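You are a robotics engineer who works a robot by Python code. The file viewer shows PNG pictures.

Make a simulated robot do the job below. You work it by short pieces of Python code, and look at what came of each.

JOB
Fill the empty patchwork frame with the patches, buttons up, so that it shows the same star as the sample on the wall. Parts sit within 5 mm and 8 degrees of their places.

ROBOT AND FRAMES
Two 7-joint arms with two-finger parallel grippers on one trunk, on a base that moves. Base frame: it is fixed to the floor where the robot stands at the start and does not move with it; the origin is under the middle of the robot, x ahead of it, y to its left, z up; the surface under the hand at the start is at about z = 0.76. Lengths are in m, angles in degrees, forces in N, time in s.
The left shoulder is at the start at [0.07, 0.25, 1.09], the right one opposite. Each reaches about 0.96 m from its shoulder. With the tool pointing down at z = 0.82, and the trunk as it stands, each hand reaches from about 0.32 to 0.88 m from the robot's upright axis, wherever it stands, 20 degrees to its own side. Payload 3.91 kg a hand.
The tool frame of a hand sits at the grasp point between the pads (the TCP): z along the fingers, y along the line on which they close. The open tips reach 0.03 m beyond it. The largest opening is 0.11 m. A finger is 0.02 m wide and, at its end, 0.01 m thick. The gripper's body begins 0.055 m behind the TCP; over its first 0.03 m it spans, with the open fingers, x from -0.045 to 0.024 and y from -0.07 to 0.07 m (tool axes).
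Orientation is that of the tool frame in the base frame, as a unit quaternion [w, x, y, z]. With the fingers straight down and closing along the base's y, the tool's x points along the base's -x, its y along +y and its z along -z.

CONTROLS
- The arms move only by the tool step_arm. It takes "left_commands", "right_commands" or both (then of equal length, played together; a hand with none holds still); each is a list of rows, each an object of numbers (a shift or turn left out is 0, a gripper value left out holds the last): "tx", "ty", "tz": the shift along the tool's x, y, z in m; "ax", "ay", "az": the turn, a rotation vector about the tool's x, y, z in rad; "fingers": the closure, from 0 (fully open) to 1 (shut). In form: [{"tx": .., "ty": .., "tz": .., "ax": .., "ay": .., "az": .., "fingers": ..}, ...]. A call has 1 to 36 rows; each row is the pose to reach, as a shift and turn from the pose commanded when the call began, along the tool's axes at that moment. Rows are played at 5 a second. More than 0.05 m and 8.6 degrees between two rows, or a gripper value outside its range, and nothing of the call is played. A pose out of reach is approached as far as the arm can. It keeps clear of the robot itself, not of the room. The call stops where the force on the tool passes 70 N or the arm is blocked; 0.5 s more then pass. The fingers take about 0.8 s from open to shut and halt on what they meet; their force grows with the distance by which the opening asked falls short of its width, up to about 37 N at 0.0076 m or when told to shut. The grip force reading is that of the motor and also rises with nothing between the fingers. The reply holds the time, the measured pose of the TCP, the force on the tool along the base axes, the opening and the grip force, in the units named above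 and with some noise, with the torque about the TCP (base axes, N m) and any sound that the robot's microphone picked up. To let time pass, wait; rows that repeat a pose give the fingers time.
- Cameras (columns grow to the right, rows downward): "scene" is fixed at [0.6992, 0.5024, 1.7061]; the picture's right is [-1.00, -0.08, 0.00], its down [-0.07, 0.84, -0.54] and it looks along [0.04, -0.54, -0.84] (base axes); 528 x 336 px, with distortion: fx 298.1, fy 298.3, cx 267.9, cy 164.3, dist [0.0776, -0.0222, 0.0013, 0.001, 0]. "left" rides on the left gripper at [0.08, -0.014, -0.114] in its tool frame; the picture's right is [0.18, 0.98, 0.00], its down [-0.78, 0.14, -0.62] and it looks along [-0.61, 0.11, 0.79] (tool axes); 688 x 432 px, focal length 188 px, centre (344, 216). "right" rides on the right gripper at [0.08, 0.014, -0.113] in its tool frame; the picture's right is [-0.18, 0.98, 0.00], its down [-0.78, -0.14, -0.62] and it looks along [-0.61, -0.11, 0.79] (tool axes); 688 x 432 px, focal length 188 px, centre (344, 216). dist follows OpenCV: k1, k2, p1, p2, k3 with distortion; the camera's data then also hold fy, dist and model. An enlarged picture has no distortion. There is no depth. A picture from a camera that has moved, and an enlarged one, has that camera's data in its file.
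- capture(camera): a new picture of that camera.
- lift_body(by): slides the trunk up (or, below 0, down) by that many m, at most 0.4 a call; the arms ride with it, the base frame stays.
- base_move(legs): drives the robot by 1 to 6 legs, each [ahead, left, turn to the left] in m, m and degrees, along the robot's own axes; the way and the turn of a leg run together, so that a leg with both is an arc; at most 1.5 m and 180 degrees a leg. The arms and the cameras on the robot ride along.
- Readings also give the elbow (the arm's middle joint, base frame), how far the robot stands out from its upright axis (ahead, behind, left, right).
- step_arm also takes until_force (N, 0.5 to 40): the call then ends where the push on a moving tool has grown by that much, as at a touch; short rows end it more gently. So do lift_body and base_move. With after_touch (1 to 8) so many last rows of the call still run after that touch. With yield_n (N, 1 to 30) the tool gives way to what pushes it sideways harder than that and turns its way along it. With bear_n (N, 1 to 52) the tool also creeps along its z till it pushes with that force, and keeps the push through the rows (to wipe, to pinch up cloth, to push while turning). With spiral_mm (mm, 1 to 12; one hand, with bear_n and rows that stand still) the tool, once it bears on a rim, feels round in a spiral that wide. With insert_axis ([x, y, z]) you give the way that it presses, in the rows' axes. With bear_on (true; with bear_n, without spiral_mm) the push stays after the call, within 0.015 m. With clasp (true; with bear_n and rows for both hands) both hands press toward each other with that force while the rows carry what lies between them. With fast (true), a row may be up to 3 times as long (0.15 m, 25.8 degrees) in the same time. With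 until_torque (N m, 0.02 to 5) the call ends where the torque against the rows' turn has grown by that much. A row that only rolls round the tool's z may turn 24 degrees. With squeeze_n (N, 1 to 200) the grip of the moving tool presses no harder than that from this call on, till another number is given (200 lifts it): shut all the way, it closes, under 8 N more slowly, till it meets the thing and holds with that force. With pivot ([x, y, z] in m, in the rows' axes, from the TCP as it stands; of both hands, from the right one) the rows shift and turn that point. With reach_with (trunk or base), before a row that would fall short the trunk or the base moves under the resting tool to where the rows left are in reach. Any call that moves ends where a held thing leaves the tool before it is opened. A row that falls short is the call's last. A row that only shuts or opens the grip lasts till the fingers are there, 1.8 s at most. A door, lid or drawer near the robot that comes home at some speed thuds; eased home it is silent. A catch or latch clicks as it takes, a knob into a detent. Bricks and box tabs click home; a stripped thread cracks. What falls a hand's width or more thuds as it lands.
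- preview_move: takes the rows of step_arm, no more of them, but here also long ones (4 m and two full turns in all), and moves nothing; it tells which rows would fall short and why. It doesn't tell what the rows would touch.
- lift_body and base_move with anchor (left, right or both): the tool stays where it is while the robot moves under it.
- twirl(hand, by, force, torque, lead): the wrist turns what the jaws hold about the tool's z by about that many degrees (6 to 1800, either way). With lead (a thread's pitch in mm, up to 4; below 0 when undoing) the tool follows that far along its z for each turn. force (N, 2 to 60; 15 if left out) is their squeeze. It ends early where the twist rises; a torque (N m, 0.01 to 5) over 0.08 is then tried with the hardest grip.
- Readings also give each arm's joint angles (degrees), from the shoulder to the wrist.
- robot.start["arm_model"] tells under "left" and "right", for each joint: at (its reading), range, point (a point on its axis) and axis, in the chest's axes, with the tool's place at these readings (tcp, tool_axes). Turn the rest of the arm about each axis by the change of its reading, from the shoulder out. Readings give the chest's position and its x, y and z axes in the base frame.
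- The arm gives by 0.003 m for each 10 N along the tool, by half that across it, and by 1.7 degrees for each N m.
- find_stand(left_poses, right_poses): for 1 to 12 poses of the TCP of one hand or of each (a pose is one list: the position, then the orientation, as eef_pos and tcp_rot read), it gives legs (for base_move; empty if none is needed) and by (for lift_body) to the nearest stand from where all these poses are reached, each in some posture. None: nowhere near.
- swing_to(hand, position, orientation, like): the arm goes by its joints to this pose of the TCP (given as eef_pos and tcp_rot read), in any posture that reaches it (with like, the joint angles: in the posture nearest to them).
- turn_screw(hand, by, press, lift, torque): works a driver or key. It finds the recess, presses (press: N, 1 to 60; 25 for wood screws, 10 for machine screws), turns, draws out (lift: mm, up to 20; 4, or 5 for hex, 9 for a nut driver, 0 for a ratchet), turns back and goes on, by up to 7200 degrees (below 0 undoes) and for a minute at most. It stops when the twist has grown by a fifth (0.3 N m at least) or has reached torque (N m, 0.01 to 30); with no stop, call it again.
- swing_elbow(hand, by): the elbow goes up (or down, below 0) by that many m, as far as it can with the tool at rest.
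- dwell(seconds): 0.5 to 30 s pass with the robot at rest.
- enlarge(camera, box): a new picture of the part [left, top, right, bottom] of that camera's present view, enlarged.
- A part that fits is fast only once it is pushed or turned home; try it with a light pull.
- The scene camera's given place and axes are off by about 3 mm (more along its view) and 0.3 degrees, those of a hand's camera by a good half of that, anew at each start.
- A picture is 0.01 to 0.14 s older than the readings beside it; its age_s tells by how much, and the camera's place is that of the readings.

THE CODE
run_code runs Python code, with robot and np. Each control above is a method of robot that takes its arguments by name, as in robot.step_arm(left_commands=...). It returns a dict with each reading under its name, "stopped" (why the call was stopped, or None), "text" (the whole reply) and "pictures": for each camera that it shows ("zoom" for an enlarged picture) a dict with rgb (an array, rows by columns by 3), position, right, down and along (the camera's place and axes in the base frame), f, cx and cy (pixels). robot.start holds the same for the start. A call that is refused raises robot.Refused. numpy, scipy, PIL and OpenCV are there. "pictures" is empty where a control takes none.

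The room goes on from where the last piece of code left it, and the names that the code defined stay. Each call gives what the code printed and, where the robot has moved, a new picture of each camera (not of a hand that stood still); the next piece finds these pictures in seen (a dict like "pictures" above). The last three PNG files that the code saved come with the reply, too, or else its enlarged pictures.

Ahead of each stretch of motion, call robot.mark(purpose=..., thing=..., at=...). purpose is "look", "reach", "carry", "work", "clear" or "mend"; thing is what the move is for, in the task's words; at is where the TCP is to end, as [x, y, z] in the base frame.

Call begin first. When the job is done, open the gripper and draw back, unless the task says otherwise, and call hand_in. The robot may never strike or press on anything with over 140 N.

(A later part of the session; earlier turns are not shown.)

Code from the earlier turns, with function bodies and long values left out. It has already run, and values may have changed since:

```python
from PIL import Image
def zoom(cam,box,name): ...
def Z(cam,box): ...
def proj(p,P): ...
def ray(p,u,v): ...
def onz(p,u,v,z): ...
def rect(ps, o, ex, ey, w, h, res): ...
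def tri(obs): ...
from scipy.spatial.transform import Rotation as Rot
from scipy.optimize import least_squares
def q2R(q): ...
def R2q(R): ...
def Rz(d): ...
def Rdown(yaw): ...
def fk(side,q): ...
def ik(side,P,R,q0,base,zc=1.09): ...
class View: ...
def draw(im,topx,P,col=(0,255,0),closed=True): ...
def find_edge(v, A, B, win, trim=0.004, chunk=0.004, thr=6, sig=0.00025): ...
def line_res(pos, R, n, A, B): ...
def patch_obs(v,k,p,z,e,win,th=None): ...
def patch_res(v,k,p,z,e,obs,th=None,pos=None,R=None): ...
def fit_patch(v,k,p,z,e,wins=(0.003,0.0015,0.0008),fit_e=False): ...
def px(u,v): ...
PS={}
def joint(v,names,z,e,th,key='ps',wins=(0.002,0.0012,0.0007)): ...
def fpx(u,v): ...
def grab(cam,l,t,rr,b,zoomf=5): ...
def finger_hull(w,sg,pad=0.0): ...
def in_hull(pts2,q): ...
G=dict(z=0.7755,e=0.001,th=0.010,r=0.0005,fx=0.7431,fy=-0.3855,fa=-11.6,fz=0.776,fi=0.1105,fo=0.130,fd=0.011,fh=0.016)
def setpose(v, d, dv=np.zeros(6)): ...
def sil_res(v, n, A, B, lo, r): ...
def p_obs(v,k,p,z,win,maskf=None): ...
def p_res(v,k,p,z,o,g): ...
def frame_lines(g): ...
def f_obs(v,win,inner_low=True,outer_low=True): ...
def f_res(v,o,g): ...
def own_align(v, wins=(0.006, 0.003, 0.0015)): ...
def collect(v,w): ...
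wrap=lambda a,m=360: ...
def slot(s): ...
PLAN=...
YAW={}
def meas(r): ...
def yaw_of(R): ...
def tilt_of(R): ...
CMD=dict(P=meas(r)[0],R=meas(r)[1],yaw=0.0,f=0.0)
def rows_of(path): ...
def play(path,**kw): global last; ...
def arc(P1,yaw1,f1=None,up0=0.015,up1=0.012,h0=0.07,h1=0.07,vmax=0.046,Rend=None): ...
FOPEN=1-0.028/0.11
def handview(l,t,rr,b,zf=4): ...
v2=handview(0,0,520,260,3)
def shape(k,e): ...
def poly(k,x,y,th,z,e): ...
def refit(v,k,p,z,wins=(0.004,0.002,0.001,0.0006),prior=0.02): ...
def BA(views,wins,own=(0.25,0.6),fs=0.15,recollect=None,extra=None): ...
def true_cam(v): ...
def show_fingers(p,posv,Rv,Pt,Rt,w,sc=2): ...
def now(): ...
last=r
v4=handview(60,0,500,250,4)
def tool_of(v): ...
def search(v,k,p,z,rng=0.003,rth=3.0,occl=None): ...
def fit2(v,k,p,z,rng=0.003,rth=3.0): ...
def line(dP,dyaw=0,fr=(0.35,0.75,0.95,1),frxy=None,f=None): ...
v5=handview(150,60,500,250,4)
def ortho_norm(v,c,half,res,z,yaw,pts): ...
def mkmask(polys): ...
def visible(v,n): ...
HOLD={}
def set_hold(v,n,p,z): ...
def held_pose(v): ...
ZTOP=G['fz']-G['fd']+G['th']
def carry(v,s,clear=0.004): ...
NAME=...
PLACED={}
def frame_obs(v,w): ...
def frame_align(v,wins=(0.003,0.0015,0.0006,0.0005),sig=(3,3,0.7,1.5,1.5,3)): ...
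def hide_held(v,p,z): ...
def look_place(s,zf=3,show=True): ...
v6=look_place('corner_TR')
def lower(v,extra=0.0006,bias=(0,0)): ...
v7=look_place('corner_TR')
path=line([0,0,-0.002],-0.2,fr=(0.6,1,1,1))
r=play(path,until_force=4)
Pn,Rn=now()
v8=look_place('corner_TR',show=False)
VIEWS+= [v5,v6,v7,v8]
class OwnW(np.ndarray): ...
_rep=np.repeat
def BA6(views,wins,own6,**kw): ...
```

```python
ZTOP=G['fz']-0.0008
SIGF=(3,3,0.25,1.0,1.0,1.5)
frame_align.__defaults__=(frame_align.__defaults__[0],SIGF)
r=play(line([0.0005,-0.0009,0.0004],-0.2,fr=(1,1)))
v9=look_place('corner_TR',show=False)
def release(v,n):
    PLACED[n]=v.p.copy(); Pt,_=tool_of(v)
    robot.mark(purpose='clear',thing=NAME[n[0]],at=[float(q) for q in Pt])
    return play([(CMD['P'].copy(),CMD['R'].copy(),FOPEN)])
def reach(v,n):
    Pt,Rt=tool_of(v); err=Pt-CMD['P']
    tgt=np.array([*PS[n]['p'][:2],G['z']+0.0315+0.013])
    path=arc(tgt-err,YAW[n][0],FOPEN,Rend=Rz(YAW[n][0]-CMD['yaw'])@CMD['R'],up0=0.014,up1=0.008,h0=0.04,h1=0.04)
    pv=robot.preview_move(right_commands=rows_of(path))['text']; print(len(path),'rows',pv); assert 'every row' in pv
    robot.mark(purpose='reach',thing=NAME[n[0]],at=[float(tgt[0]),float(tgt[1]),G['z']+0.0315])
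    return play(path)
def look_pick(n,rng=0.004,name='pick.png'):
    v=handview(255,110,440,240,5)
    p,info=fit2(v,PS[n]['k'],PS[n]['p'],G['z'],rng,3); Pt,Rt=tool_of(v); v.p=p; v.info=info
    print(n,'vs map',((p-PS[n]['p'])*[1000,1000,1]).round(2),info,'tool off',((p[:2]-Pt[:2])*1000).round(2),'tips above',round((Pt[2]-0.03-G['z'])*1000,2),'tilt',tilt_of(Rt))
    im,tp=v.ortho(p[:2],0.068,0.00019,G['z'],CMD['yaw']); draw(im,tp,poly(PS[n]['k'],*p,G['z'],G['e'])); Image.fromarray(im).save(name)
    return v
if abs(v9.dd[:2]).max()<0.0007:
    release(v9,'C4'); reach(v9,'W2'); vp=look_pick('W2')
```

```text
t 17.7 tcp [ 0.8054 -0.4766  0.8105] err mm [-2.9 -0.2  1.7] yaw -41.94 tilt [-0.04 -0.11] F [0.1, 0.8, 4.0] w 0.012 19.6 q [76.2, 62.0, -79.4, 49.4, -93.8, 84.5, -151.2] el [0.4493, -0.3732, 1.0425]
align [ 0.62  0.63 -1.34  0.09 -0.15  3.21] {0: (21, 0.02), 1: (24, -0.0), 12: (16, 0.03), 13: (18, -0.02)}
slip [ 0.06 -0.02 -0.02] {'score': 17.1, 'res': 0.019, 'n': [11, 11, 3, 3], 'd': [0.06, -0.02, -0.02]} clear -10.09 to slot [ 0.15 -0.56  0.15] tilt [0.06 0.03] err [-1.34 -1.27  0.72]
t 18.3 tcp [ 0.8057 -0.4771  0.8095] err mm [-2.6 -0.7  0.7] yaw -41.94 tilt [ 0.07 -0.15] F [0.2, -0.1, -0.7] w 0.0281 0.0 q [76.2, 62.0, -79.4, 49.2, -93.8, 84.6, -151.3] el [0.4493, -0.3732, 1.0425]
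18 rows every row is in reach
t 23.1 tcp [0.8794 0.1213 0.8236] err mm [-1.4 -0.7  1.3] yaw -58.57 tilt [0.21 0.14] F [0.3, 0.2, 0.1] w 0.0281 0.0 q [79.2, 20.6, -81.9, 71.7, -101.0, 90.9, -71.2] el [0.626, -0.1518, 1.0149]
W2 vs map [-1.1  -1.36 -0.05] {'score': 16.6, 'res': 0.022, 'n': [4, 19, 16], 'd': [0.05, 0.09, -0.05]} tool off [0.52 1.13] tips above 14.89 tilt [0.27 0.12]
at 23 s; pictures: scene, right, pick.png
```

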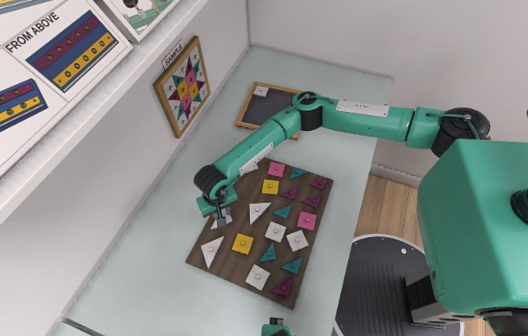

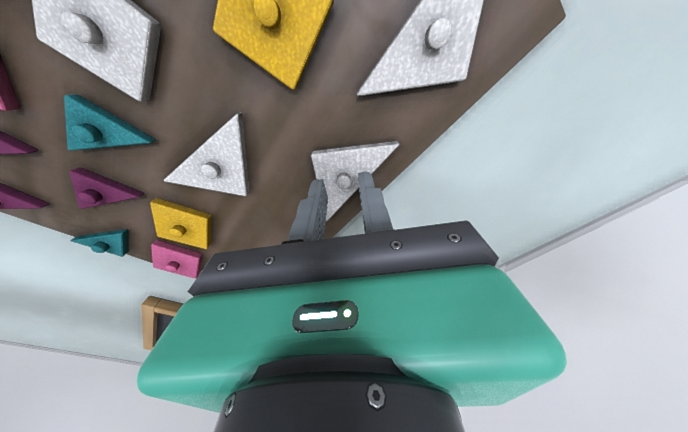

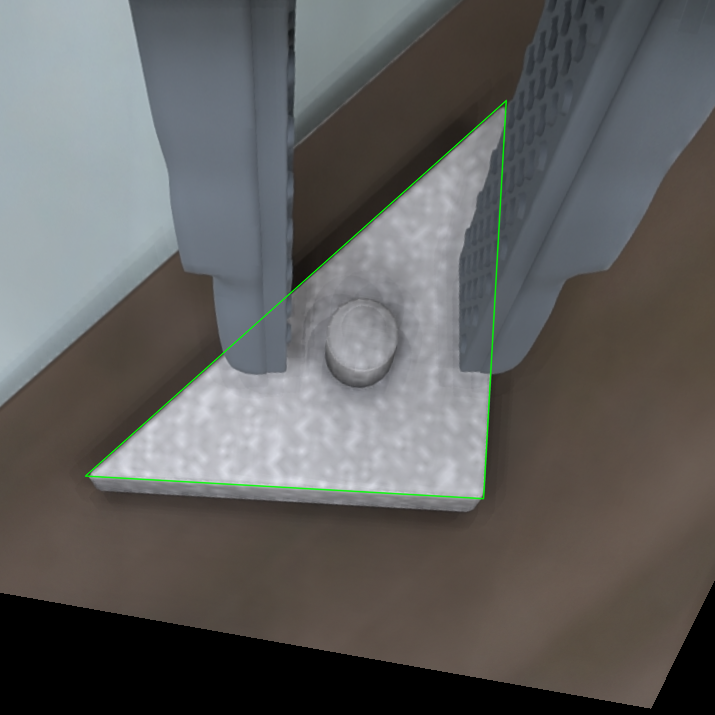

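```python
ZTOP=G['fz']-0.001
ONTRAY=[n for n in PS if not n.startswith('C4')]
def tray_align(v,names,wins=(0.0025,0.0012,0.0005,0.0005),sig=(3,3,1.0,1.5,1.5,3)):
    Pt,_=tool_of(v); c=np.array([Pt[0],Pt[1],G['z']]); base=(v.pos.copy(),v.R.copy()); d=np.zeros(6)
    def app(d):
        R=Rot.from_rotvec(d[3:]*.001).as_matrix(); v.pos=c+R@(base[0]-c)+d[:3]*.001; v.R=R@base[1]
    names=[n for n in names if np.linalg.norm(PS[n]['p'][:2]-c[:2])<0.2 and (np.array([*PS[n]['p'][:2],G['z']])-v.pos)@v.R[:,2]>0.08]
    for w in wins:
        O={n:p_obs(v,PS[n]['k'],PS[n]['p'],G['z'],w) for n in names}
        O={n:(o[o[:,1]==0] if w>0.001 else o) for n,o in O.items()}; O={n:o for n,o in O.items() if len(o)>4}
        if not O: print('no neighbours'); return 0
        def f(d): app(d); return np.concatenate([p_res(v,PS[n]['k'],PS[n]['p'],G['z'],o,G) for n,o in O.items()]+[d/sig*0.3])
        s=least_squares(f,d,loss='cauchy',f_scale=max(0.12,w*150)); d=s.x; app(d)
    v.O=O; print('tray align',d.round(2),list(O),round(float(np.median(abs(s.fun))),3))
    return len(O)
def fit_z(v,k,p,z,sz=0.7):
    o=p_obs(v,k,p,z,0.0005); ray_=(np.array([p[0],p[1],z])-v.pos); ray_/=ray_[2]
    def g(d): return p+np.array([d[0]+d[3]*ray_[0],d[1]+d[3]*ray_[1],d[2]])*[.001,.001,1],z+d[3]*.001
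    s=least_squares(lambda d:np.r_[p_res(v,k,*g(d),o,G),d*[.1,.1,.1,0.1/sz]],np.zeros(4),loss='cauchy',f_scale=0.12)
    return g(s.x)
def grasp(v,n):
    Pt,Rt=tool_of(v); d=np.array([*v.p[:2],G['z']+0.0317])-Pt
    assert np.linalg.norm(d[:2])<0.005
    path=line(d,fr=(0.4,0.8,1),frxy=(0.8,1,1)); path.append((path[-1][0],path[-1][1],1.0))
    r=play(path,squeeze_n=20); ONTRAY.remove(n)
    return look_held(n,v.p)
def look_held(n,p):
    v=handview(90,0,600,250,3); v.tiles.append(Z('right',[275,120,413,206])); v.tiles.append(Z('right',[275,160,413,246]))
    tray_align(v,ONTRAY); Pt,Rt=tool_of(v)
    p,info=fit2(v,PS[n]['k'],[Pt[0],Pt[1],p[2]],G['z'],0.002,4); v.p=p; v.info=info
    print(info,'own scale dz',round((fit_z(v,PS[n]['k'],p,G['z'])[1]-G['z'])*1000,2)); set_hold(v,n,p,G['z'])
    im,tp=v.ortho(p[:2],0.068,0.00019,G['z'],CMD['yaw']); draw(im,tp,poly(PS[n]['k'],*p,G['z'],G['e'])); Image.fromarray(im).save('held.png')
    return v
vh=grasp(vp,'W2')
BIAS_F=np.array([0,0,0.0005])
if 0.0105<last['right_grip_width']<0.0135:
    carry(vh,'big_top',0.003); vq=look_place('big_top')
```

```text
t 24.8 tcp [0.8782 0.1217 0.8102] err mm [-3.1 -1.4  1.1] yaw -58.57 tilt [0.11 0.2 ] F [0.4, -0.3, -0.1] w 0.0118 12.8 q [78.3, 20.3, -82.4, 71.2, -101.7, 89.7, -71.3] el [0.6229, -0.15, 1.0102]
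tray align [ 0.38  0.9   0.93 -1.06 -0.32  0.7 ] ['W1', 'W4', 'C2', 'Y1', 'Y2'] 0.044
{'score': 16.2, 'res': 0.036, 'n': [7, 12, 16], 'd': [0.08, 0.17, 0.02]} own scale dz 0.79
hold [-0.07  0.33 31.85] -3.36
17 rows, turn 5.4 every row is in reach
t 29.0 tcp [ 0.8317 -0.3966  0.8229] err mm [-2.1 -0.1  0.8] yaw -53.49 tilt [0.21 0.15] F [-0.3, -0.1, -0.4] w 0.0117 17.9 q [77.3, 60.3, -79.1, 59.2, -95.5, 86.6, -128.0] el [0.4578, -0.367, 1.0392]
align [-0.77 -0.72  0.21 -2.99  0.32  0.33] {0: (23, 0.01), 1: (16, 0.02), 2: (4, 0.02), 3: (3, -0.06), 12: (17, 0.03), 13: (5, 0.07), 14: (5, 0.04), 15: (9, -0.03)}
slip [-0.27 -0.16  0.03] {'score': 16.1, 'res': 0.041, 'n': [7, 12, 16], 'd': [0.03, 0.14, 0.03]} clear 2.54 to slot [0.77 0.24 0.44] tilt [0.22 0.29] err [-1.97 -2.31  0.31]
at 29 s; pictures: scene, right, held.png, fit.png
```

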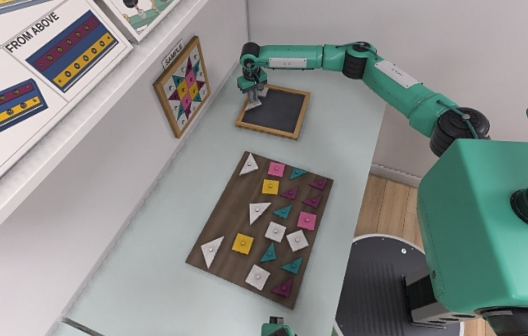

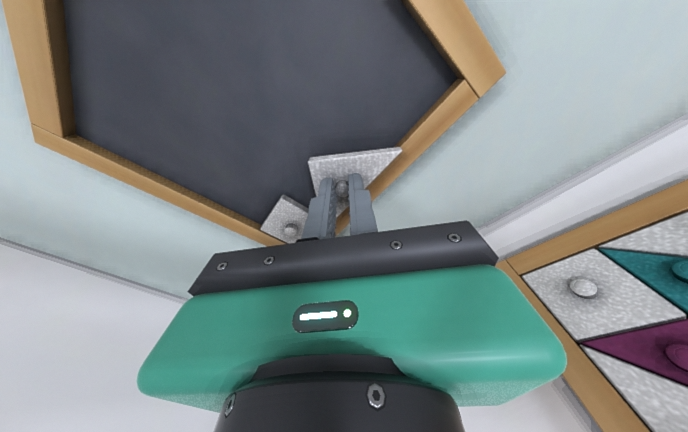

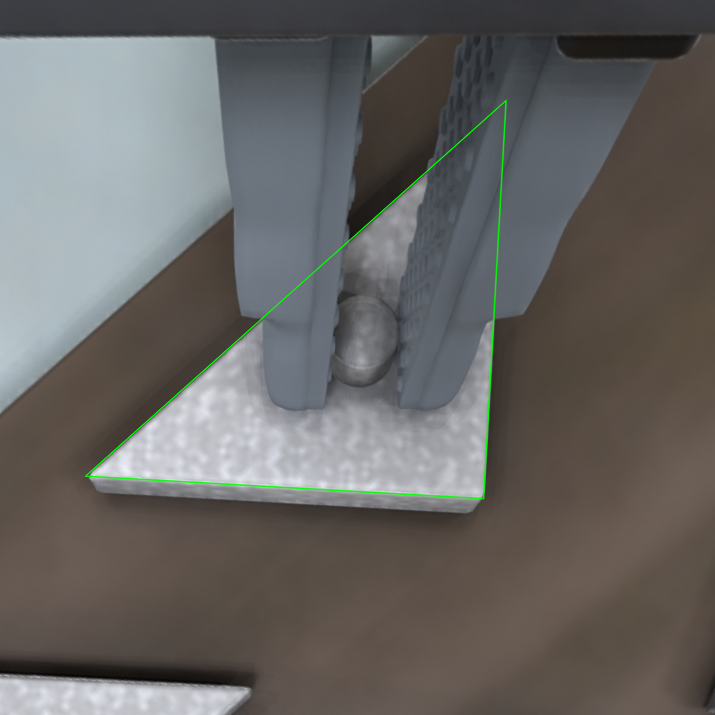

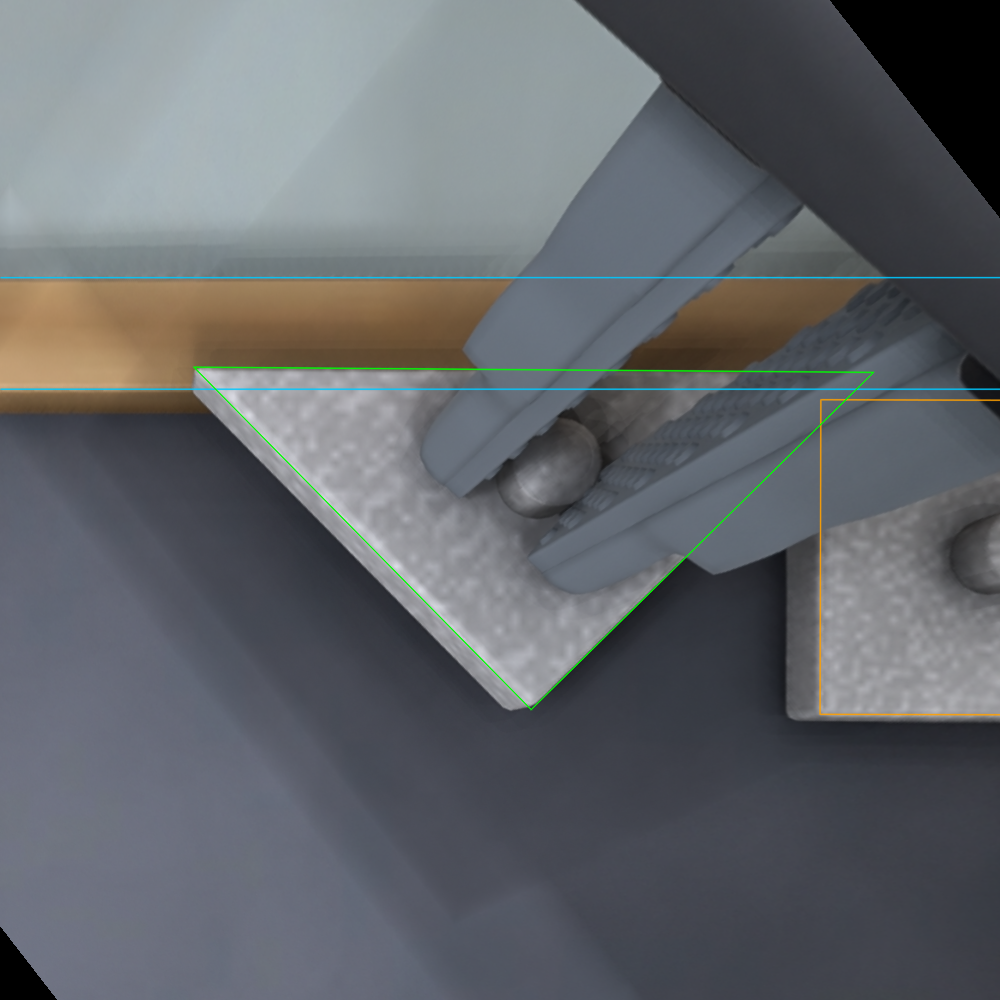

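```python
def ftext(r):
    return r.get('right_mean force',r['right_wrist_force'])
def put(v,n,s,bias=(0,0),extra=0.0008):
    r=lower(v,extra,bias); print('mean F',ftext(r))
    if r['stopped']: return None
    v2_=look_place(s,show=False); v2_.ok=(v2_.z-ZTOP)<0.001 and np.linalg.norm(v2_.dd[:2])<0.0013 and abs(v2_.dd[2])<1.2
    im,tp=v2_.ortho(slot(s)[:2],0.075,0.0002,ZTOP,G['fa']); Image.fromarray(im).save('down.png')
    return v2_
def fetch(v,n,s):
    global vp,vh,vq
    reach(v,n); vp=look_pick(n)
    if vp.info['res']>0.12 or np.linalg.norm(vp.p[:2]-PS[n]['p'][:2])>0.0032 or sum(vp.info['n'])<14: print('CHECK pick'); return
    vh=grasp(vp,n)
    if not(0.0105<last['right_grip_width']<0.0135 and 0.0303<HOLD['P'][2]<0.0335): print('CHECK grip'); return
    carry(vh,s,0.003); vq=look_place(s)
def cycle(i,bias=(0,0)):
    global vd
    n,s=PLAN[i]; assert HOLD['n']==n
    vd=put(vq,n,s,bias)
    if vd is None or not vd.ok: print('CHECK put'); return
    release(vd,n)
    if i+1<len(PLAN): fetch(vd,*PLAN[i+1])
cycle(1)
```

```text
t 30.4 tcp [ 0.831  -0.3958  0.81  ] err mm [-3.6  0.5  1.2] yaw -52.98 tilt [-0.21  0.1 ] F [0.0, 0.6, -0.3] w 0.0117 17.8 q [76.0, 60.1, -79.1, 59.1, -95.4, 85.0, -128.5] el [0.4622, -0.363, 1.0375]
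mean F [0.0, 0.6, -0.3]
align [-1.02  0.12 -0.61  0.16  0.5   0.45] {0: (20, 0.0), 1: (15, 0.02), 2: (4, 0.01), 12: (17, 0.01), 13: (5, 0.08), 14: (5, 0.02), 15: (9, -0.0)}
slip [-0.16 -0.11 -0.11] {'score': 16.1, 'res': 0.05, 'n': [7, 12, 16], 'd': [-0.01, 0.19, -0.11]} clear -9.97 to slot [-0.07 -0.91  0.06] tilt [-0.22  0.2 ] err [-2.25 -1.49  1.1 ]
t 31.0 tcp [ 0.8319 -0.3965  0.8105] err mm [-2.7 -0.2  1.7] yaw -52.98 tilt [-0.1   0.05] F [0.4, -0.1, 0.0] w 0.0279 0.1 q [76.0, 60.1, -79.1, 59.0, -95.3, 85.0, -128.6] el [0.4622, -0.363, 1.0375]
20 rows every row is in reach
t 36.0 tcp [0.7451 0.2994 0.8247] err mm [-2.3 -0.7  2.8] yaw -62.16 tilt [0.06 0.1 ] F [0.3, 0.2, -1.0] w 0.0279 0.1 q [78.2, 7.0, -84.8, 85.0, -102.3, 92.7, -40.8] el [0.6455, -0.057, 1.0063]
C1 vs map [ 0.66 -1.43 -0.04] {'score': 16.9, 'res': 0.04, 'n': [11, 11, 5, 5], 'd': [0.01, -0.13, -0.04]} tool off [-1.01  2.12] tips above 14.38 tilt [0.   0.22]
t 37.7 tcp [0.7433 0.3009 0.8107] err mm [-3.1 -1.4  1.5] yaw -62.1 tilt [ 0.1  -0.06] F [-0.4, 0.6, -0.1] w 0.0117 14.7 q [77.2, 6.8, -85.5, 84.4, -103.0, 91.6, -40.9] el [0.637, -0.0592, 0.9964]
tray align [-0.7   1.33  1.43  0.44 -6.34  1.16] ['C3', 'P1', 'T1', 'T2'] 0.052
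{'score': 15.8, 'res': 0.011, 'n': [11, 11, 3, 3], 'd': [0.09, 0.02, 0.1]} own scale dz 1.4
hold [-0.99  0.28 32.53] 218.23
20 rows, turn 12.4 every row is in reach
t 42.5 tcp [ 0.8398 -0.3143  0.8258] err mm [-1.3 -1.4  3.6] yaw -49.9 tilt [-0.1  -0.21] F [-0.8, 0.3, -0.1] w 0.0116 18.8 q [76.2, 58.6, -78.1, 69.5, -96.6, 87.3, -119.8] el [0.4643, -0.3591, 1.0346]
align [-0.94  1.04 -0.41  0.04  1.05 -0.16] {0: (12, -0.01), 1: (6, -0.0), 3: (14, -0.06), 6: (18, 0.0), 10: (12, -0.02), 12: (14, -0.01), 15: (19, -0.04)}
slip [-0.04  0.07  0.02] {'score': 19.0, 'res': 0.016, 'n': [11, 11, 3, 3], 'd': [-0.04, 0.07, 0.02]} clear 2.74 to slot [-0.65 -0.47  0.23] tilt [-0.07 -0.14] err [-1.31 -2.22  1.06]
at 43 s; pictures: scene, right, pick.png, held.png, fit.png
```

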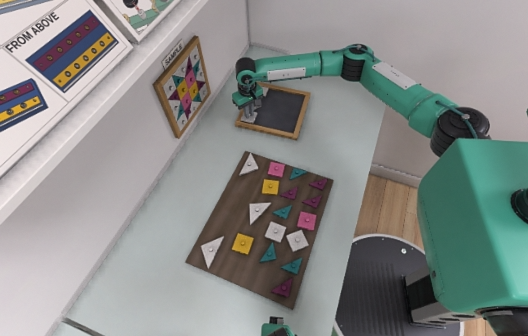

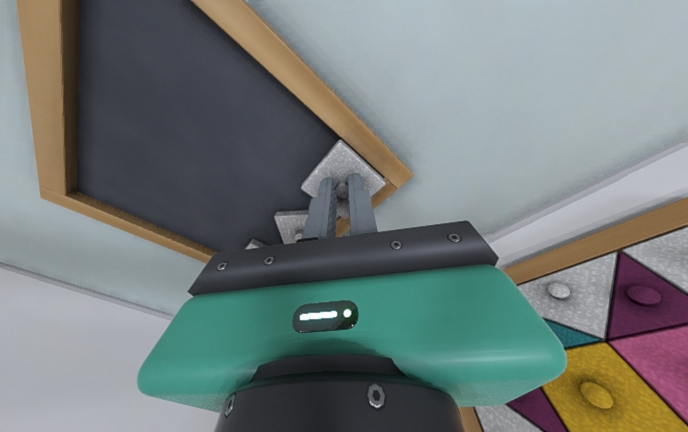

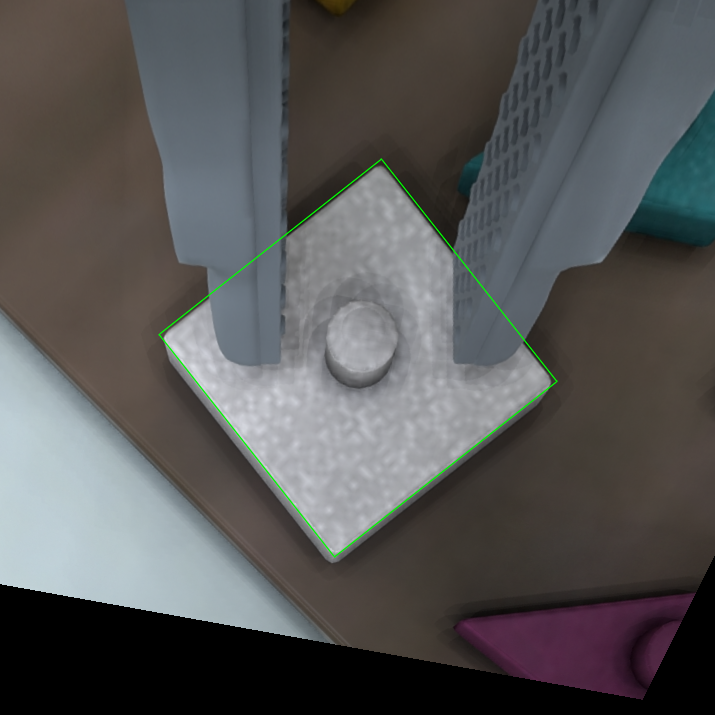

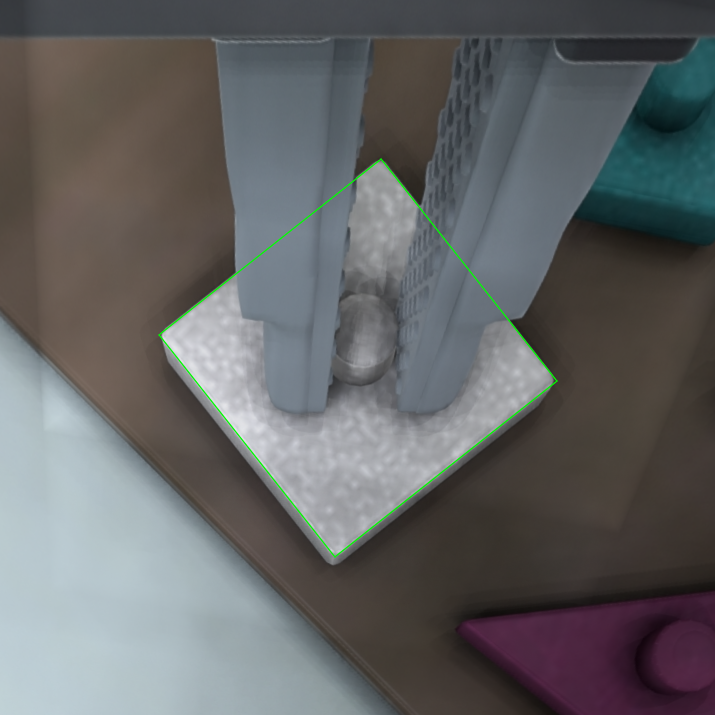

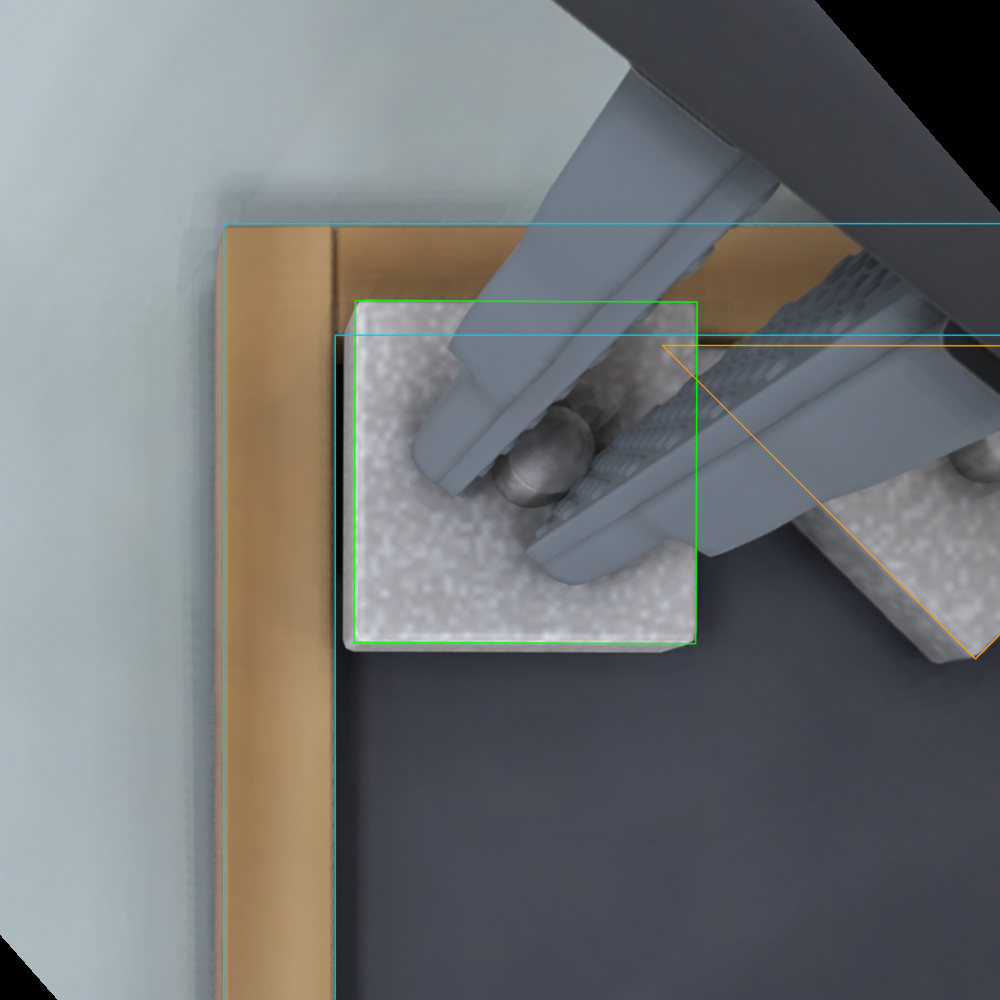

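```python
cycle(2,bias=(0.0002,-0.0001))
```

```text
t 43.9 tcp [ 0.8389 -0.3151  0.8118] err mm [-1.8 -1.6  3.1] yaw -49.9 tilt [-0.05 -0.1 ] F [0.1, -1.3, 0.4] w 0.0116 18.5 q [75.6, 58.4, -79.6, 69.0, -96.3, 85.3, -120.0] el [0.4681, -0.3622, 1.0348]
mean F [0.1, -1.3, 0.4]
align [-0.11  0.2   0.33  0.21 -0.78  1.67] {0: (9, -0.0), 1: (4, -0.0), 6: (18, -0.02), 10: (12, -0.02), 12: (11, 0.02), 15: (18, 0.0)}
slip [-0.24 -0.59  0.21] {'score': 16.5, 'res': 0.039, 'n': [11, 11, 3, 3], 'd': [-0.09, -0.29, -0.04]} clear -10.31 to slot [-0.09  0.61  0.04] tilt [-0.04 -0.06] err [-1.2  -2.03  1.51]
t 44.6 tcp [ 0.8392 -0.3139  0.8094] err mm [-1.5 -0.4  0.7] yaw -49.9 tilt [ 0.06 -0.15] F [-0.4, -1.3, -0.7] w 0.0275 0.2 q [75.5, 58.4, -79.6, 69.0, -96.2, 85.3, -120.0] el [0.4681, -0.3622, 1.0348]
10 rows every row is in reach
t 47.5 tcp [ 0.8138 -0.0883  0.8235] err mm [-1.7 -0.9  2. ] yaw -13.78 tilt [-0. -0.] F [0.8, 0.3, -0.5] w 0.0275 0.0 q [77.7, 49.2, -82.3, 91.2, -98.3, 88.4, -124.7] el [0.5187, -0.3191, 1.0252]
W3 vs map [-0.93 -0.55  0.16] {'score': 17.4, 'res': 0.032, 'n': [16, 11, 16], 'd': [-0.08, 0.0, -0.09]} tool off [-0.91  0.28] tips above 12.88 tilt [-0.16  0.17]
t 49.3 tcp [ 0.8118 -0.088   0.8116] err mm [-2.7 -0.9  1.3] yaw -13.44 tilt [0.13 0.1 ] F [-0.5, 0.3, 0.3] w 0.0116 14.8 q [76.8, 49.1, -82.6, 91.1, -98.8, 87.5, -125.0] el [0.5182, -0.3169, 1.0229]
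tray align [ 0.31  1.08  0.39  0.46 -0.03  0.11] ['W4', 'Y2', 'K2'] 0.03
{'score': 17.3, 'res': 0.041, 'n': [16, 11, 16], 'd': [0.0, 0.09, 0.03]} own scale dz 0.69
hold [-0.71  0.29 32.63] -47.94
17 rows, turn -85.0 every row is in reach
t 53.6 tcp [ 0.7234 -0.469   0.8248] err mm [-2.2 -1.3  1.5] yaw -98.44 tilt [ 0.07 -0.09] F [-1.0, 0.0, 0.4] w 0.0115 18.5 q [71.3, 76.5, -76.6, 71.4, -92.5, 84.0, -87.1] el [0.3565, -0.4142, 1.0562]
align [-0.26  0.58  0.2  -0.27  2.34 -0.19] {0: (20, 0.02), 1: (14, -0.0), 3: (18, 0.21), 12: (5, 0.17), 15: (15, 0.02)}
slip [-0.01  0.05  0.01] {'score': 17.6, 'res': 0.041, 'n': [16, 11, 16], 'd': [-0.01, 0.05, 0.01]} clear 2.91 to slot [ 1.27  0.64 -0.09] tilt [ 0.25 -0.04] err [-2.57 -2.64  0.23]
at 54 s; pictures: scene, right, pick.png, held.png, fit.png
```

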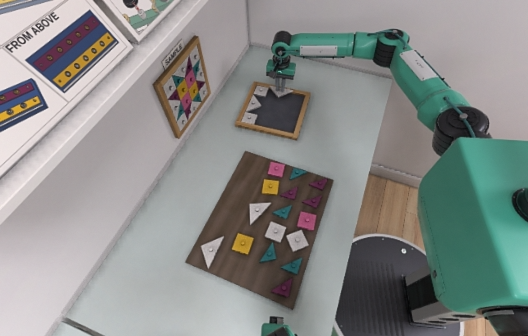

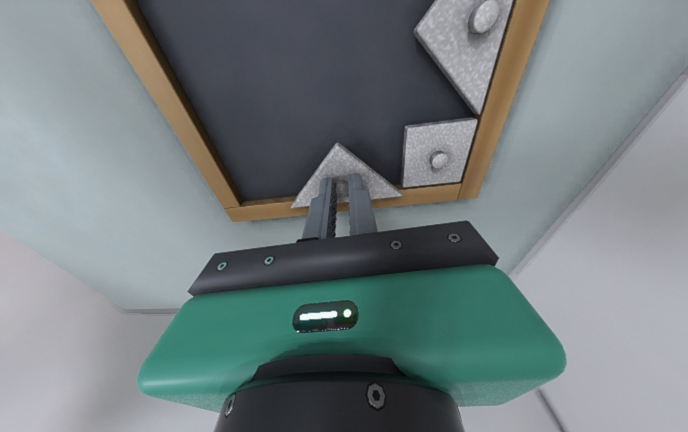

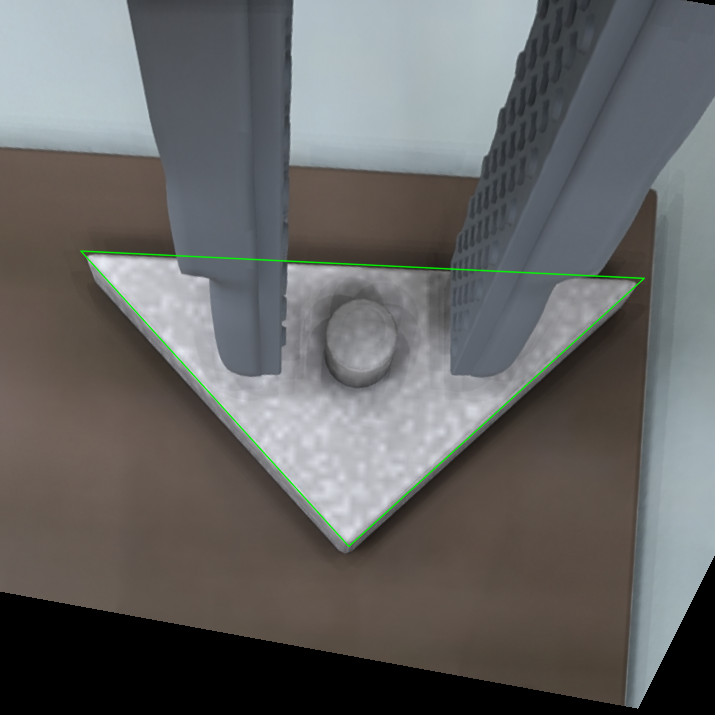

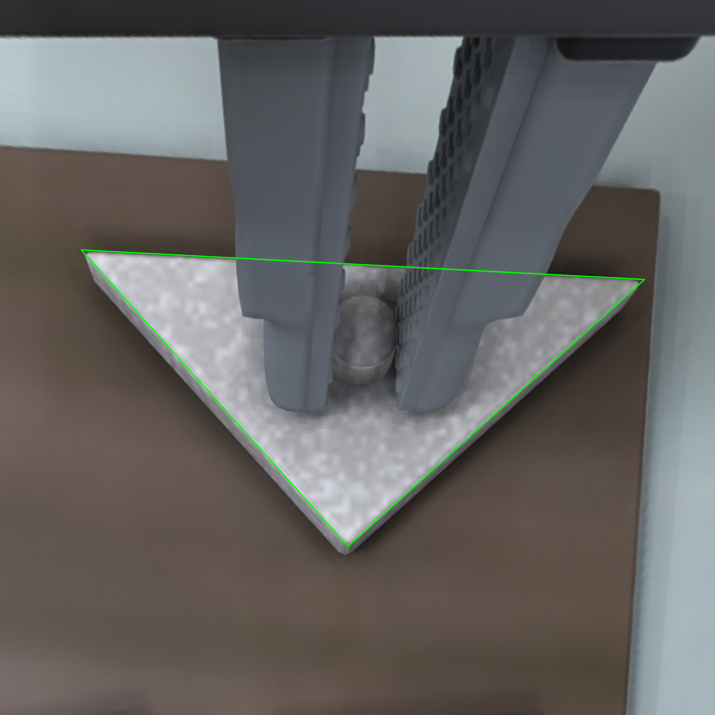

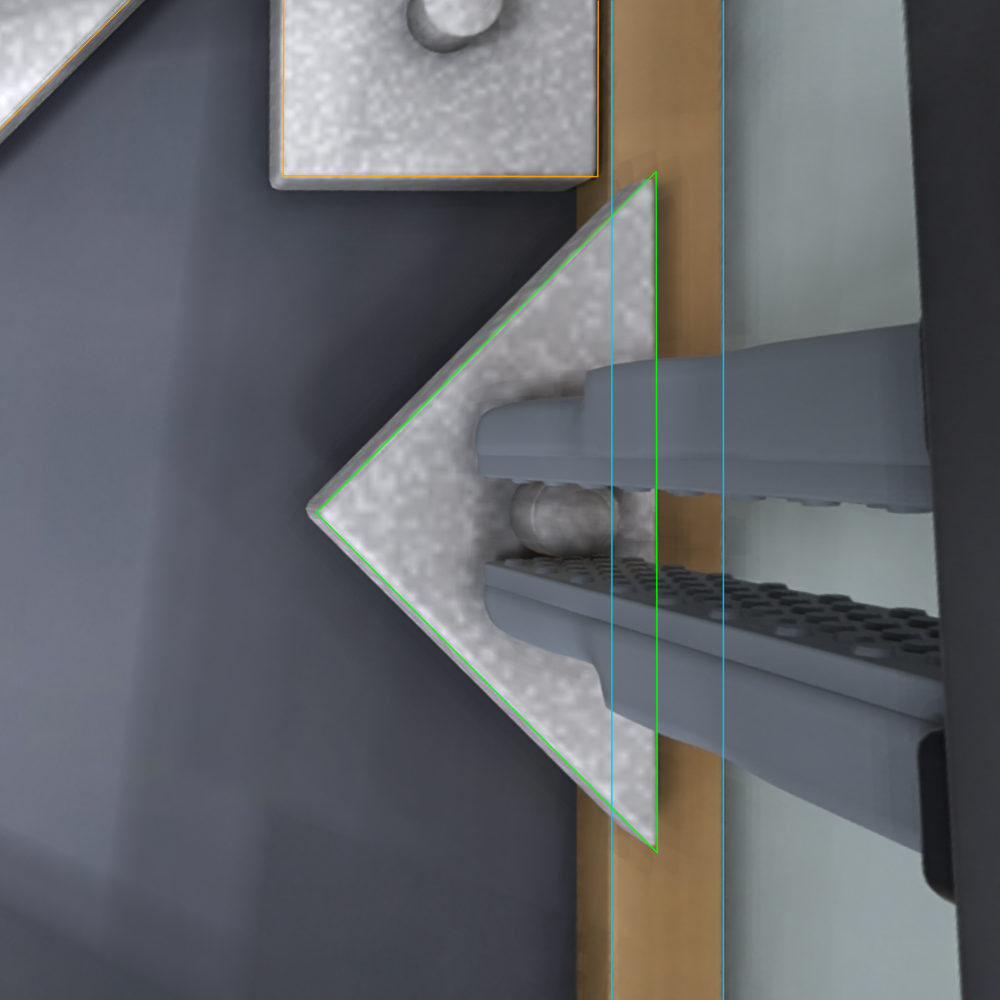

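```python
def top_obs(v,k,p,z,win,thr=6):
    V=poly(k,*p,z,G['e']+0.0002); obs=[]
    for i in range(len(V)):
        A,B=V[i],V[(i+1)%len(V)]; u=(B-A)/np.linalg.norm(B-A); ta=((v.pos-A)@np.array([u[1],-u[0],0]))/(v.pos[2]-z)
        if ((A+B)/2-v.pos)@v.R[:,2]<0.05: continue
        for P,g,ci,co in find_edge(v,A,B,win,thr=thr,trim=0.005,sig=0.0002): obs.append((i,ta,*v.norm(P),g,ci.mean(),co.mean()))
    o=np.array(obs).reshape(-1,7)
    return o[visible(v,o[:,2:4])] if len(o) else o
def top_raw(v,k,p,z,o):
    V=poly(k,*p,z,G['e']); i=o[:,0].astype(int)
    return line_res(v.pos,v.R,o[:,2:4],V[i],V[(i+1)%len(V)])*1000
rows=[]
for v in (v2,v4,v5,vh):
    for n in v.O:
        o=top_obs(v,PS[n]['k'],PS[n]['p'],G['z'],0.0007)
        if not len(o): continue
        rr=top_raw(v,PS[n]['k'],PS[n]['p'],G['z'],o)
        for i in np.unique(o[:,0]):
            m=o[:,0]==i
            if m.sum()>4: rows.append((n[0],round(o[m,1][0],2),round(np.median(rr[m]),2),round(np.std(rr[m]),2),round(np.median(o[m,4]))))
for x in sorted(rows,key=lambda x:(x[0],x[1])): print(*x,end=' | ')
FV=[v6,v7,v8,v9,vd,vq]
for v in FV: v.O=getattr(v,'O',{}); v.O={}
for v in (v9,vd,vq): VIEWS.append(v)
print()
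BA6(VIEWS,(0.0005,),[0.9,0.9,0.7,2,2,2],recollect=[])
for v in FV:
    rr=f_res(v,v.F,G); print({int(j):round(float(np.median(rr[v.F[:,0]==j])),2) for j in np.unique(v.F[:,0])})
```

```text
C -0.55 -0.31 0.02 263 | C -0.44 -0.26 0.01 271 | C -0.26 -0.11 0.01 272 | C -0.06 0.09 0.01 388 | C 0.12 0.02 0.02 184 | C 0.16 0.05 0.02 179 | C 0.22 0.1 0.02 155 | K -1.22 -0.59 0.36 96 | K -0.82 -0.5 0.02 207 | K -0.74 -0.44 0.03 212 | K -0.68 -0.46 0.03 198 | K -0.37 -0.21 0.04 203 | K -0.03 -0.02 0.04 201 | K 0.0 0.08 0.02 227 | K 0.36 0.32 0.06 129 | P -1.08 -0.6 0.03 60 | P -1.01 -0.56 0.02 60 | P -0.06 -0.88 0.38 64 | P -0.0 -0.71 0.43 84 | P 0.14 -0.74 0.39 88 | P 0.27 -0.9 0.46 100 | P 0.49 0.44 0.03 78 | T -1.26 -0.55 0.01 158 | T -0.98 -0.49 0.01 150 | T 0.12 0.03 0.11 93 | T 0.18 0.03 0.31 127 | T 0.34 0.09 0.25 145 | T 0.41 0.41 0.04 99 | W -0.41 -0.31 0.01 437 | W -0.38 -0.31 0.02 304 | W -0.38 -0.37 0.01 433 | W -0.35 -0.28 0.03 302 | W -0.35 -0.3 0.02 464 | W -0.34 -0.24 0.01 295 | W -0.33 -0.13 0.01 209 | W -0.32 -0.22 0.03 274 | W -0.29 -0.2 0.03 289 | W -0.07 0.01 0.03 286 | W -0.04 -0.01 0.01 376 | W 0.07 0.07 0.02 228 | W 0.07 0.11 0.02 222 | W 0.19 0.16 0.01 214 | W 0.24 0.06 0.02 206 | W 0.31 0.2 0.02 181 | W 0.35 0.19 0.01 186 | W 0.77 0.16 0.05 166 | Y -1.08 -0.62 0.03 188 | Y -0.98 -0.6 0.03 177 | Y -0.88 -0.47 0.01 242 | Y -0.8 -0.43 0.01 239 | Y -0.72 -0.54 0.04 173 | Y -0.71 -0.42 0.01 228 | Y -0.09 -0.08 0.03 178 | Y 0.16 0.19 0.01 160 | Y 0.39 0.33 0.03 144 | Y 0.4 0.34 0.04 115 | Y 0.46 0.33 0.04 136 | Y 0.52 0.32 0.05 144 | Y 0.65 0.5 0.04 87 | 
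{'z': 0.77853, 'e': 0.00059, 'th': 0.00897, 'r': 0.00096, 'fx': 0.74244, 'fy': -0.38055, 'fa': -11.49255, 'fz': 0.779, 'fi': 0.11066, 'fo': 0.12963, 'fd': 0.00994, 'fh': 0.01663} [0.069, 0.06, 0.053, 0.065, 0.04, 0.052, 0.041, 0.044, 0.03, 0.026, 0.026, 0.038, 0.025, 0.058]
right [ 0.73  1.4   0.55 -1.37  2.94  0.23] sd [0.57 0.95 1.22 0.7  0.98 0.93] sd z 1.45
   [ 0.23  0.89 -0.28  0.11  0.49 -0.51]
   [-0.05 -0.04  0.29  0.53 -0.04 -0.64]
   [ 0.83 -0.1   0.09  0.67 -0.46 -0.19]
   [-0.75 -0.1   0.28  0.24  0.39 -1.19]
   [-0.64 -0.33  0.48 -0.25 -0.04 -0.81]
   [-0.24 -0.98 -0.02 -0.57  0.43  0.98]
   [ 0.27 -0.12 -0.27  0.2  -0.83  0.03]
   [ 0.27  0.46 -0.07  0.05 -1.24 -0.11]
   [ 0.27  0.66 -0.93  0.15  0.15  2.36]
   [-0.2  -0.    0.37  0.31 -0.33  0.99]
   [-0.17  0.42  0.18 -0.42  1.39 -0.18]
{0: 0.03, 1: 0.01, 12: 0.06, 13: -0.02}
{0: 0.04, 1: 0.0, 12: 0.07, 13: -0.01}
{0: 0.02, 1: -0.01, 12: 0.03, 13: -0.03}
{0: 0.05, 1: 0.02, 12: 0.05, 13: -0.0}
{0: -0.0, 1: 0.0, 6: -0.03, 10: -0.03, 12: 0.02, 15: 0.0}
{0: 0.02, 1: -0.02, 3: 0.18, 12: 0.15, 15: 0.03}
at 54 s; pictures: none, as the robot has not moved
```

```python
ZTOP=G['fz']-0.001
frame_align.__defaults__=(frame_align.__defaults__[0],(3,3,0.6,1.8,1.8,2.5))
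def top_res(v,n,p,z,o):
    ta=o[:,1]; al=np.arctan(abs(ta)); b=np.where(ta<0,-G['r']*1000*(1-(1-np.sin(al))/np.cos(al))+0.04,np.minimum(0.04+0.7*ta,0.18 if n[0] in 'CW' else 0.45))
    return top_raw(v,PS[n]['k'],p,z,o)-b
def infr(d): return (Rz(-G['fa'])[:2,:2]@d[:2]*1000).round(2)
SLOT_OF=dict(PLAN)
def off_slot(n,p):
    d=p-slot(SLOT_OF[n]); return [*infr(d).tolist(),round(float(wrap(d[2],90 if PS[n]['k']=='S' else 360)),2)]
SEEN={}
def survey(v,names=None,win=0.0007):
    # refine seated patches from all views since they were let go
    for n in (names or list(PLACED)):
        p=PLACED[n]; o=top_obs(v,PS[n]['k'],p,ZTOP,win,thr=25)
        if len(o)<5: continue
        SEEN.setdefault(n,[]).append((v,o)); S=SEEN[n][-3:]
        s=least_squares(lambda d:np.concatenate([top_res(w,n,p+d*[.001,.001,1],ZTOP,oo) for w,oo in S]+[d*0.5]),np.zeros(3),loss='cauchy',f_scale=0.12)
        PLACED[n]=p+s.x*[.001,.001,1]
        if abs(s.x).max()>0.25: print('  survey',n,'changed',s.x.round(2),np.bincount(o[:,0].astype(int)),round(float(np.median(abs(s.fun))),2))
def evaluate(v,s,refit_=True):
    v.hide=None; p0,z=held_pose(v); Pt,Rt=tool_of(v)
    p,info=fit2(v,HOLD['k'],p0,z,0.0006,1.5); sl=(p-p0)*[1000,1000,1]
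    if not refit_: p=p0
    t=slot(s); dd=t-p; dd[2]=wrap(dd[2],90 if HOLD['k']=='S' else 360)
    print('slip',sl.round(2),info,'clear',round((z-G['th']-G['fz'])*1000,2),'to slot',(dd*[1000,1000,1]).round(2),'tilt',tilt_of(Rt),'err',((Pt-CMD['P'])*1000).round(2))
    v.p,v.z,v.dd,v.p0,v.sl=p,z,dd,p0,sl
def show_place(v,s,name='fit.png',half=0.08,res=0.00018):
    im,tp=v.ortho(slot(s)[:2],half,res,G['fz'],G['fa'])
    for L in frame_lines(G)[[0,1,2,3,8,9,10,11]]: draw(im,tp,L,(0,200,255),False)
    for n,q in PLACED.items(): draw(im,tp,poly(PS[n]['k'],*q,ZTOP,G['e']),(255,160,0))
    draw(im,tp,poly(HOLD['k'],*v.p,v.z,G['e'])); Image.fromarray(im).save(name)
def look_place(s,zf=3,show=True,refit_=False):
    v=handview(20,0,668,250,zf); v.tiles.append(Z('right',[275,120,413,206])); v.tiles.append(Z('right',[275,160,413,246]))
    p,z=held_pose(v); hide_held(v,p,z); frame_align(v); p,z=held_pose(v); hide_held(v,p,z)
    if show: survey(v)
    evaluate(v,s,refit_); FV.append(v)
    if show:
        show_place(v,s); print({n:off_slot(n,p) for n,p in PLACED.items()})
    return v
PLACED['C1']=slot('corner_TL')+[0.0003,0,180]
p,z=held_pose(vq); hide_held(vq,p,z); survey(vq); survey(vq); evaluate(vq,'big_right',False); print({n:off_slot(n,p) for n,p in PLACED.items()})
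cycle(3,bias=(0,-0.0006))
```

```text
survey C4 changed [-0.28  0.04 -0.02] [10  0 10 10] 0.09
slip [-0.01  0.05  0.  ] {'score': 17.6, 'res': 0.043, 'n': [16, 11, 16], 'd': [-0.01, 0.05, 0.0]} clear 2.87 to slot [ 1.34  0.7  -0.11] tilt [ 0.19 -0.02] err [-2.89 -2.7   0.15]
{'C4': [-0.39, 0.61, -0.18], 'W2': [0.12, 1.17, -0.08], 'C1': [0.29, 0.06, 0.0]}
t 55.0 tcp [ 0.7257 -0.4666  0.8116] err mm [-1.3  1.   1.9] yaw -98.44 tilt [-0. -0.] F [0.5, -0.7, 2.4] w 0.0115 18.1 q [70.1, 76.0, -76.9, 70.8, -92.4, 82.4, -87.2] el [0.3577, -0.4136, 1.0515]
mean F [0.5, -0.7, 2.4]
align [-1.17  0.42  0.25 -0.41  1.59 -1.08] {0: (20, 0.03), 1: (14, -0.01), 3: (18, 0.11), 12: (5, 0.11), 15: (15, 0.03)}
slip [-0.02 -0.01  0.01] {'score': 17.0, 'res': 0.036, 'n': [16, 11, 16], 'd': [-0.02, -0.01, 0.01]} clear -9.41 to slot [ 0.22  0.34 -0.08] tilt [0.13 0.02] err [-3.14 -2.42  1.51]
t 55.7 tcp [ 0.7243 -0.4683  0.8111] err mm [-2.7 -0.7  1.4] yaw -98.44 tilt [ 0.07 -0.09] F [0.3, -0.5, -0.1] w 0.0277 0.1 q [70.1, 75.9, -76.9, 70.8, -92.4, 82.4, -87.2] el [0.3618, -0.413, 1.0527]
19 rows every row is in reach
t 60.5 tcp [0.7019 0.1583 0.8253] err mm [-2.4 -1.3  3.8] yaw -59.49 tilt [-0.16 -0.04] F [0.0, 0.7, -0.5] w 0.0277 0.0 q [76.6, 28.1, -84.3, 107.0, -101.8, 92.6, -42.5] el [0.6004, -0.1999, 1.0026]
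C2 vs map [ 1.62 -1.41  0.03] {'score': 15.7, 'res': 0.04, 'n': [11, 10, 5, 5], 'd': [0.07, -0.11, 0.03]} tool off [-1.29  0.91] tips above 14.6 tilt [-0.11  0.04]
t 62.5 tcp [0.7019 0.1604 0.8113] err mm [-1.1 -0.1  2.7] yaw -59.59 tilt [0.11 0.2 ] F [0.4, -0.8, 1.0] w 0.0118 17.5 q [75.6, 27.8, -85.1, 106.4, -102.8, 91.8, -42.7] el [0.601, -0.197, 0.9985]
tray align [-0.59 -0.06 -0.34 -0.09  2.23  0.51] ['W4', 'C3', 'Y1', 'K1', 'P2', 'T1', 'T2', 'T3'] 0.055
{'score': 15.9, 'res': 0.019, 'n': [11, 11, 4, 3], 'd': [0.07, -0.01, 0.05]} own scale dz 0.28
hold [-0.12  0.26 31.83] 221.3
19 rows, turn 6.8 every row is in reach
t 67.2 tcp [ 0.6447 -0.4421  0.821 ] err mm [-1.6  0.2 -0.6] yaw -52.46 tilt [-0.1  -0.46] F [-0.2, -0.3, 0.2] w 0.0118 17.3 q [70.3, 88.7, -80.1, 89.5, -90.1, 80.1, -126.8] el [0.2744, -0.4275, 1.0759]
align [-0.44 -1.28 -0.11 -0.28  0.14  1.73] {0: (5, -0.02), 1: (6, 0.01), 7: (17, 0.08), 11: (12, 0.13), 14: (10, 0.01)}
  survey C1 changed [0.04 0.83 0.03] [10  7 10 10] 0.25
  survey W3 changed [ 0.41 -0.06  0.11] [10  0  5] 0.02
slip [-0.06  0.1  -0.02] {'score': 18.9, 'res': 0.018, 'n': [11, 11, 4, 3], 'd': [-0.06, 0.1, -0.02]} clear 1.15 to slot [-0.64 -1.09 -0.42] tilt [-0.06 -0.3 ] err [-0.87 -1.88 -0.62]
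{'C4': [-0.39, 0.61, -0.18], 'W2': [0.1, 1.2, -0.06], 'C1': [0.17, 0.88, 0.03], 'W3': [0.27, -0.35, 0.18]}
at 67 s; pictures: scene, right, pick.png, held.png, fit.png
```

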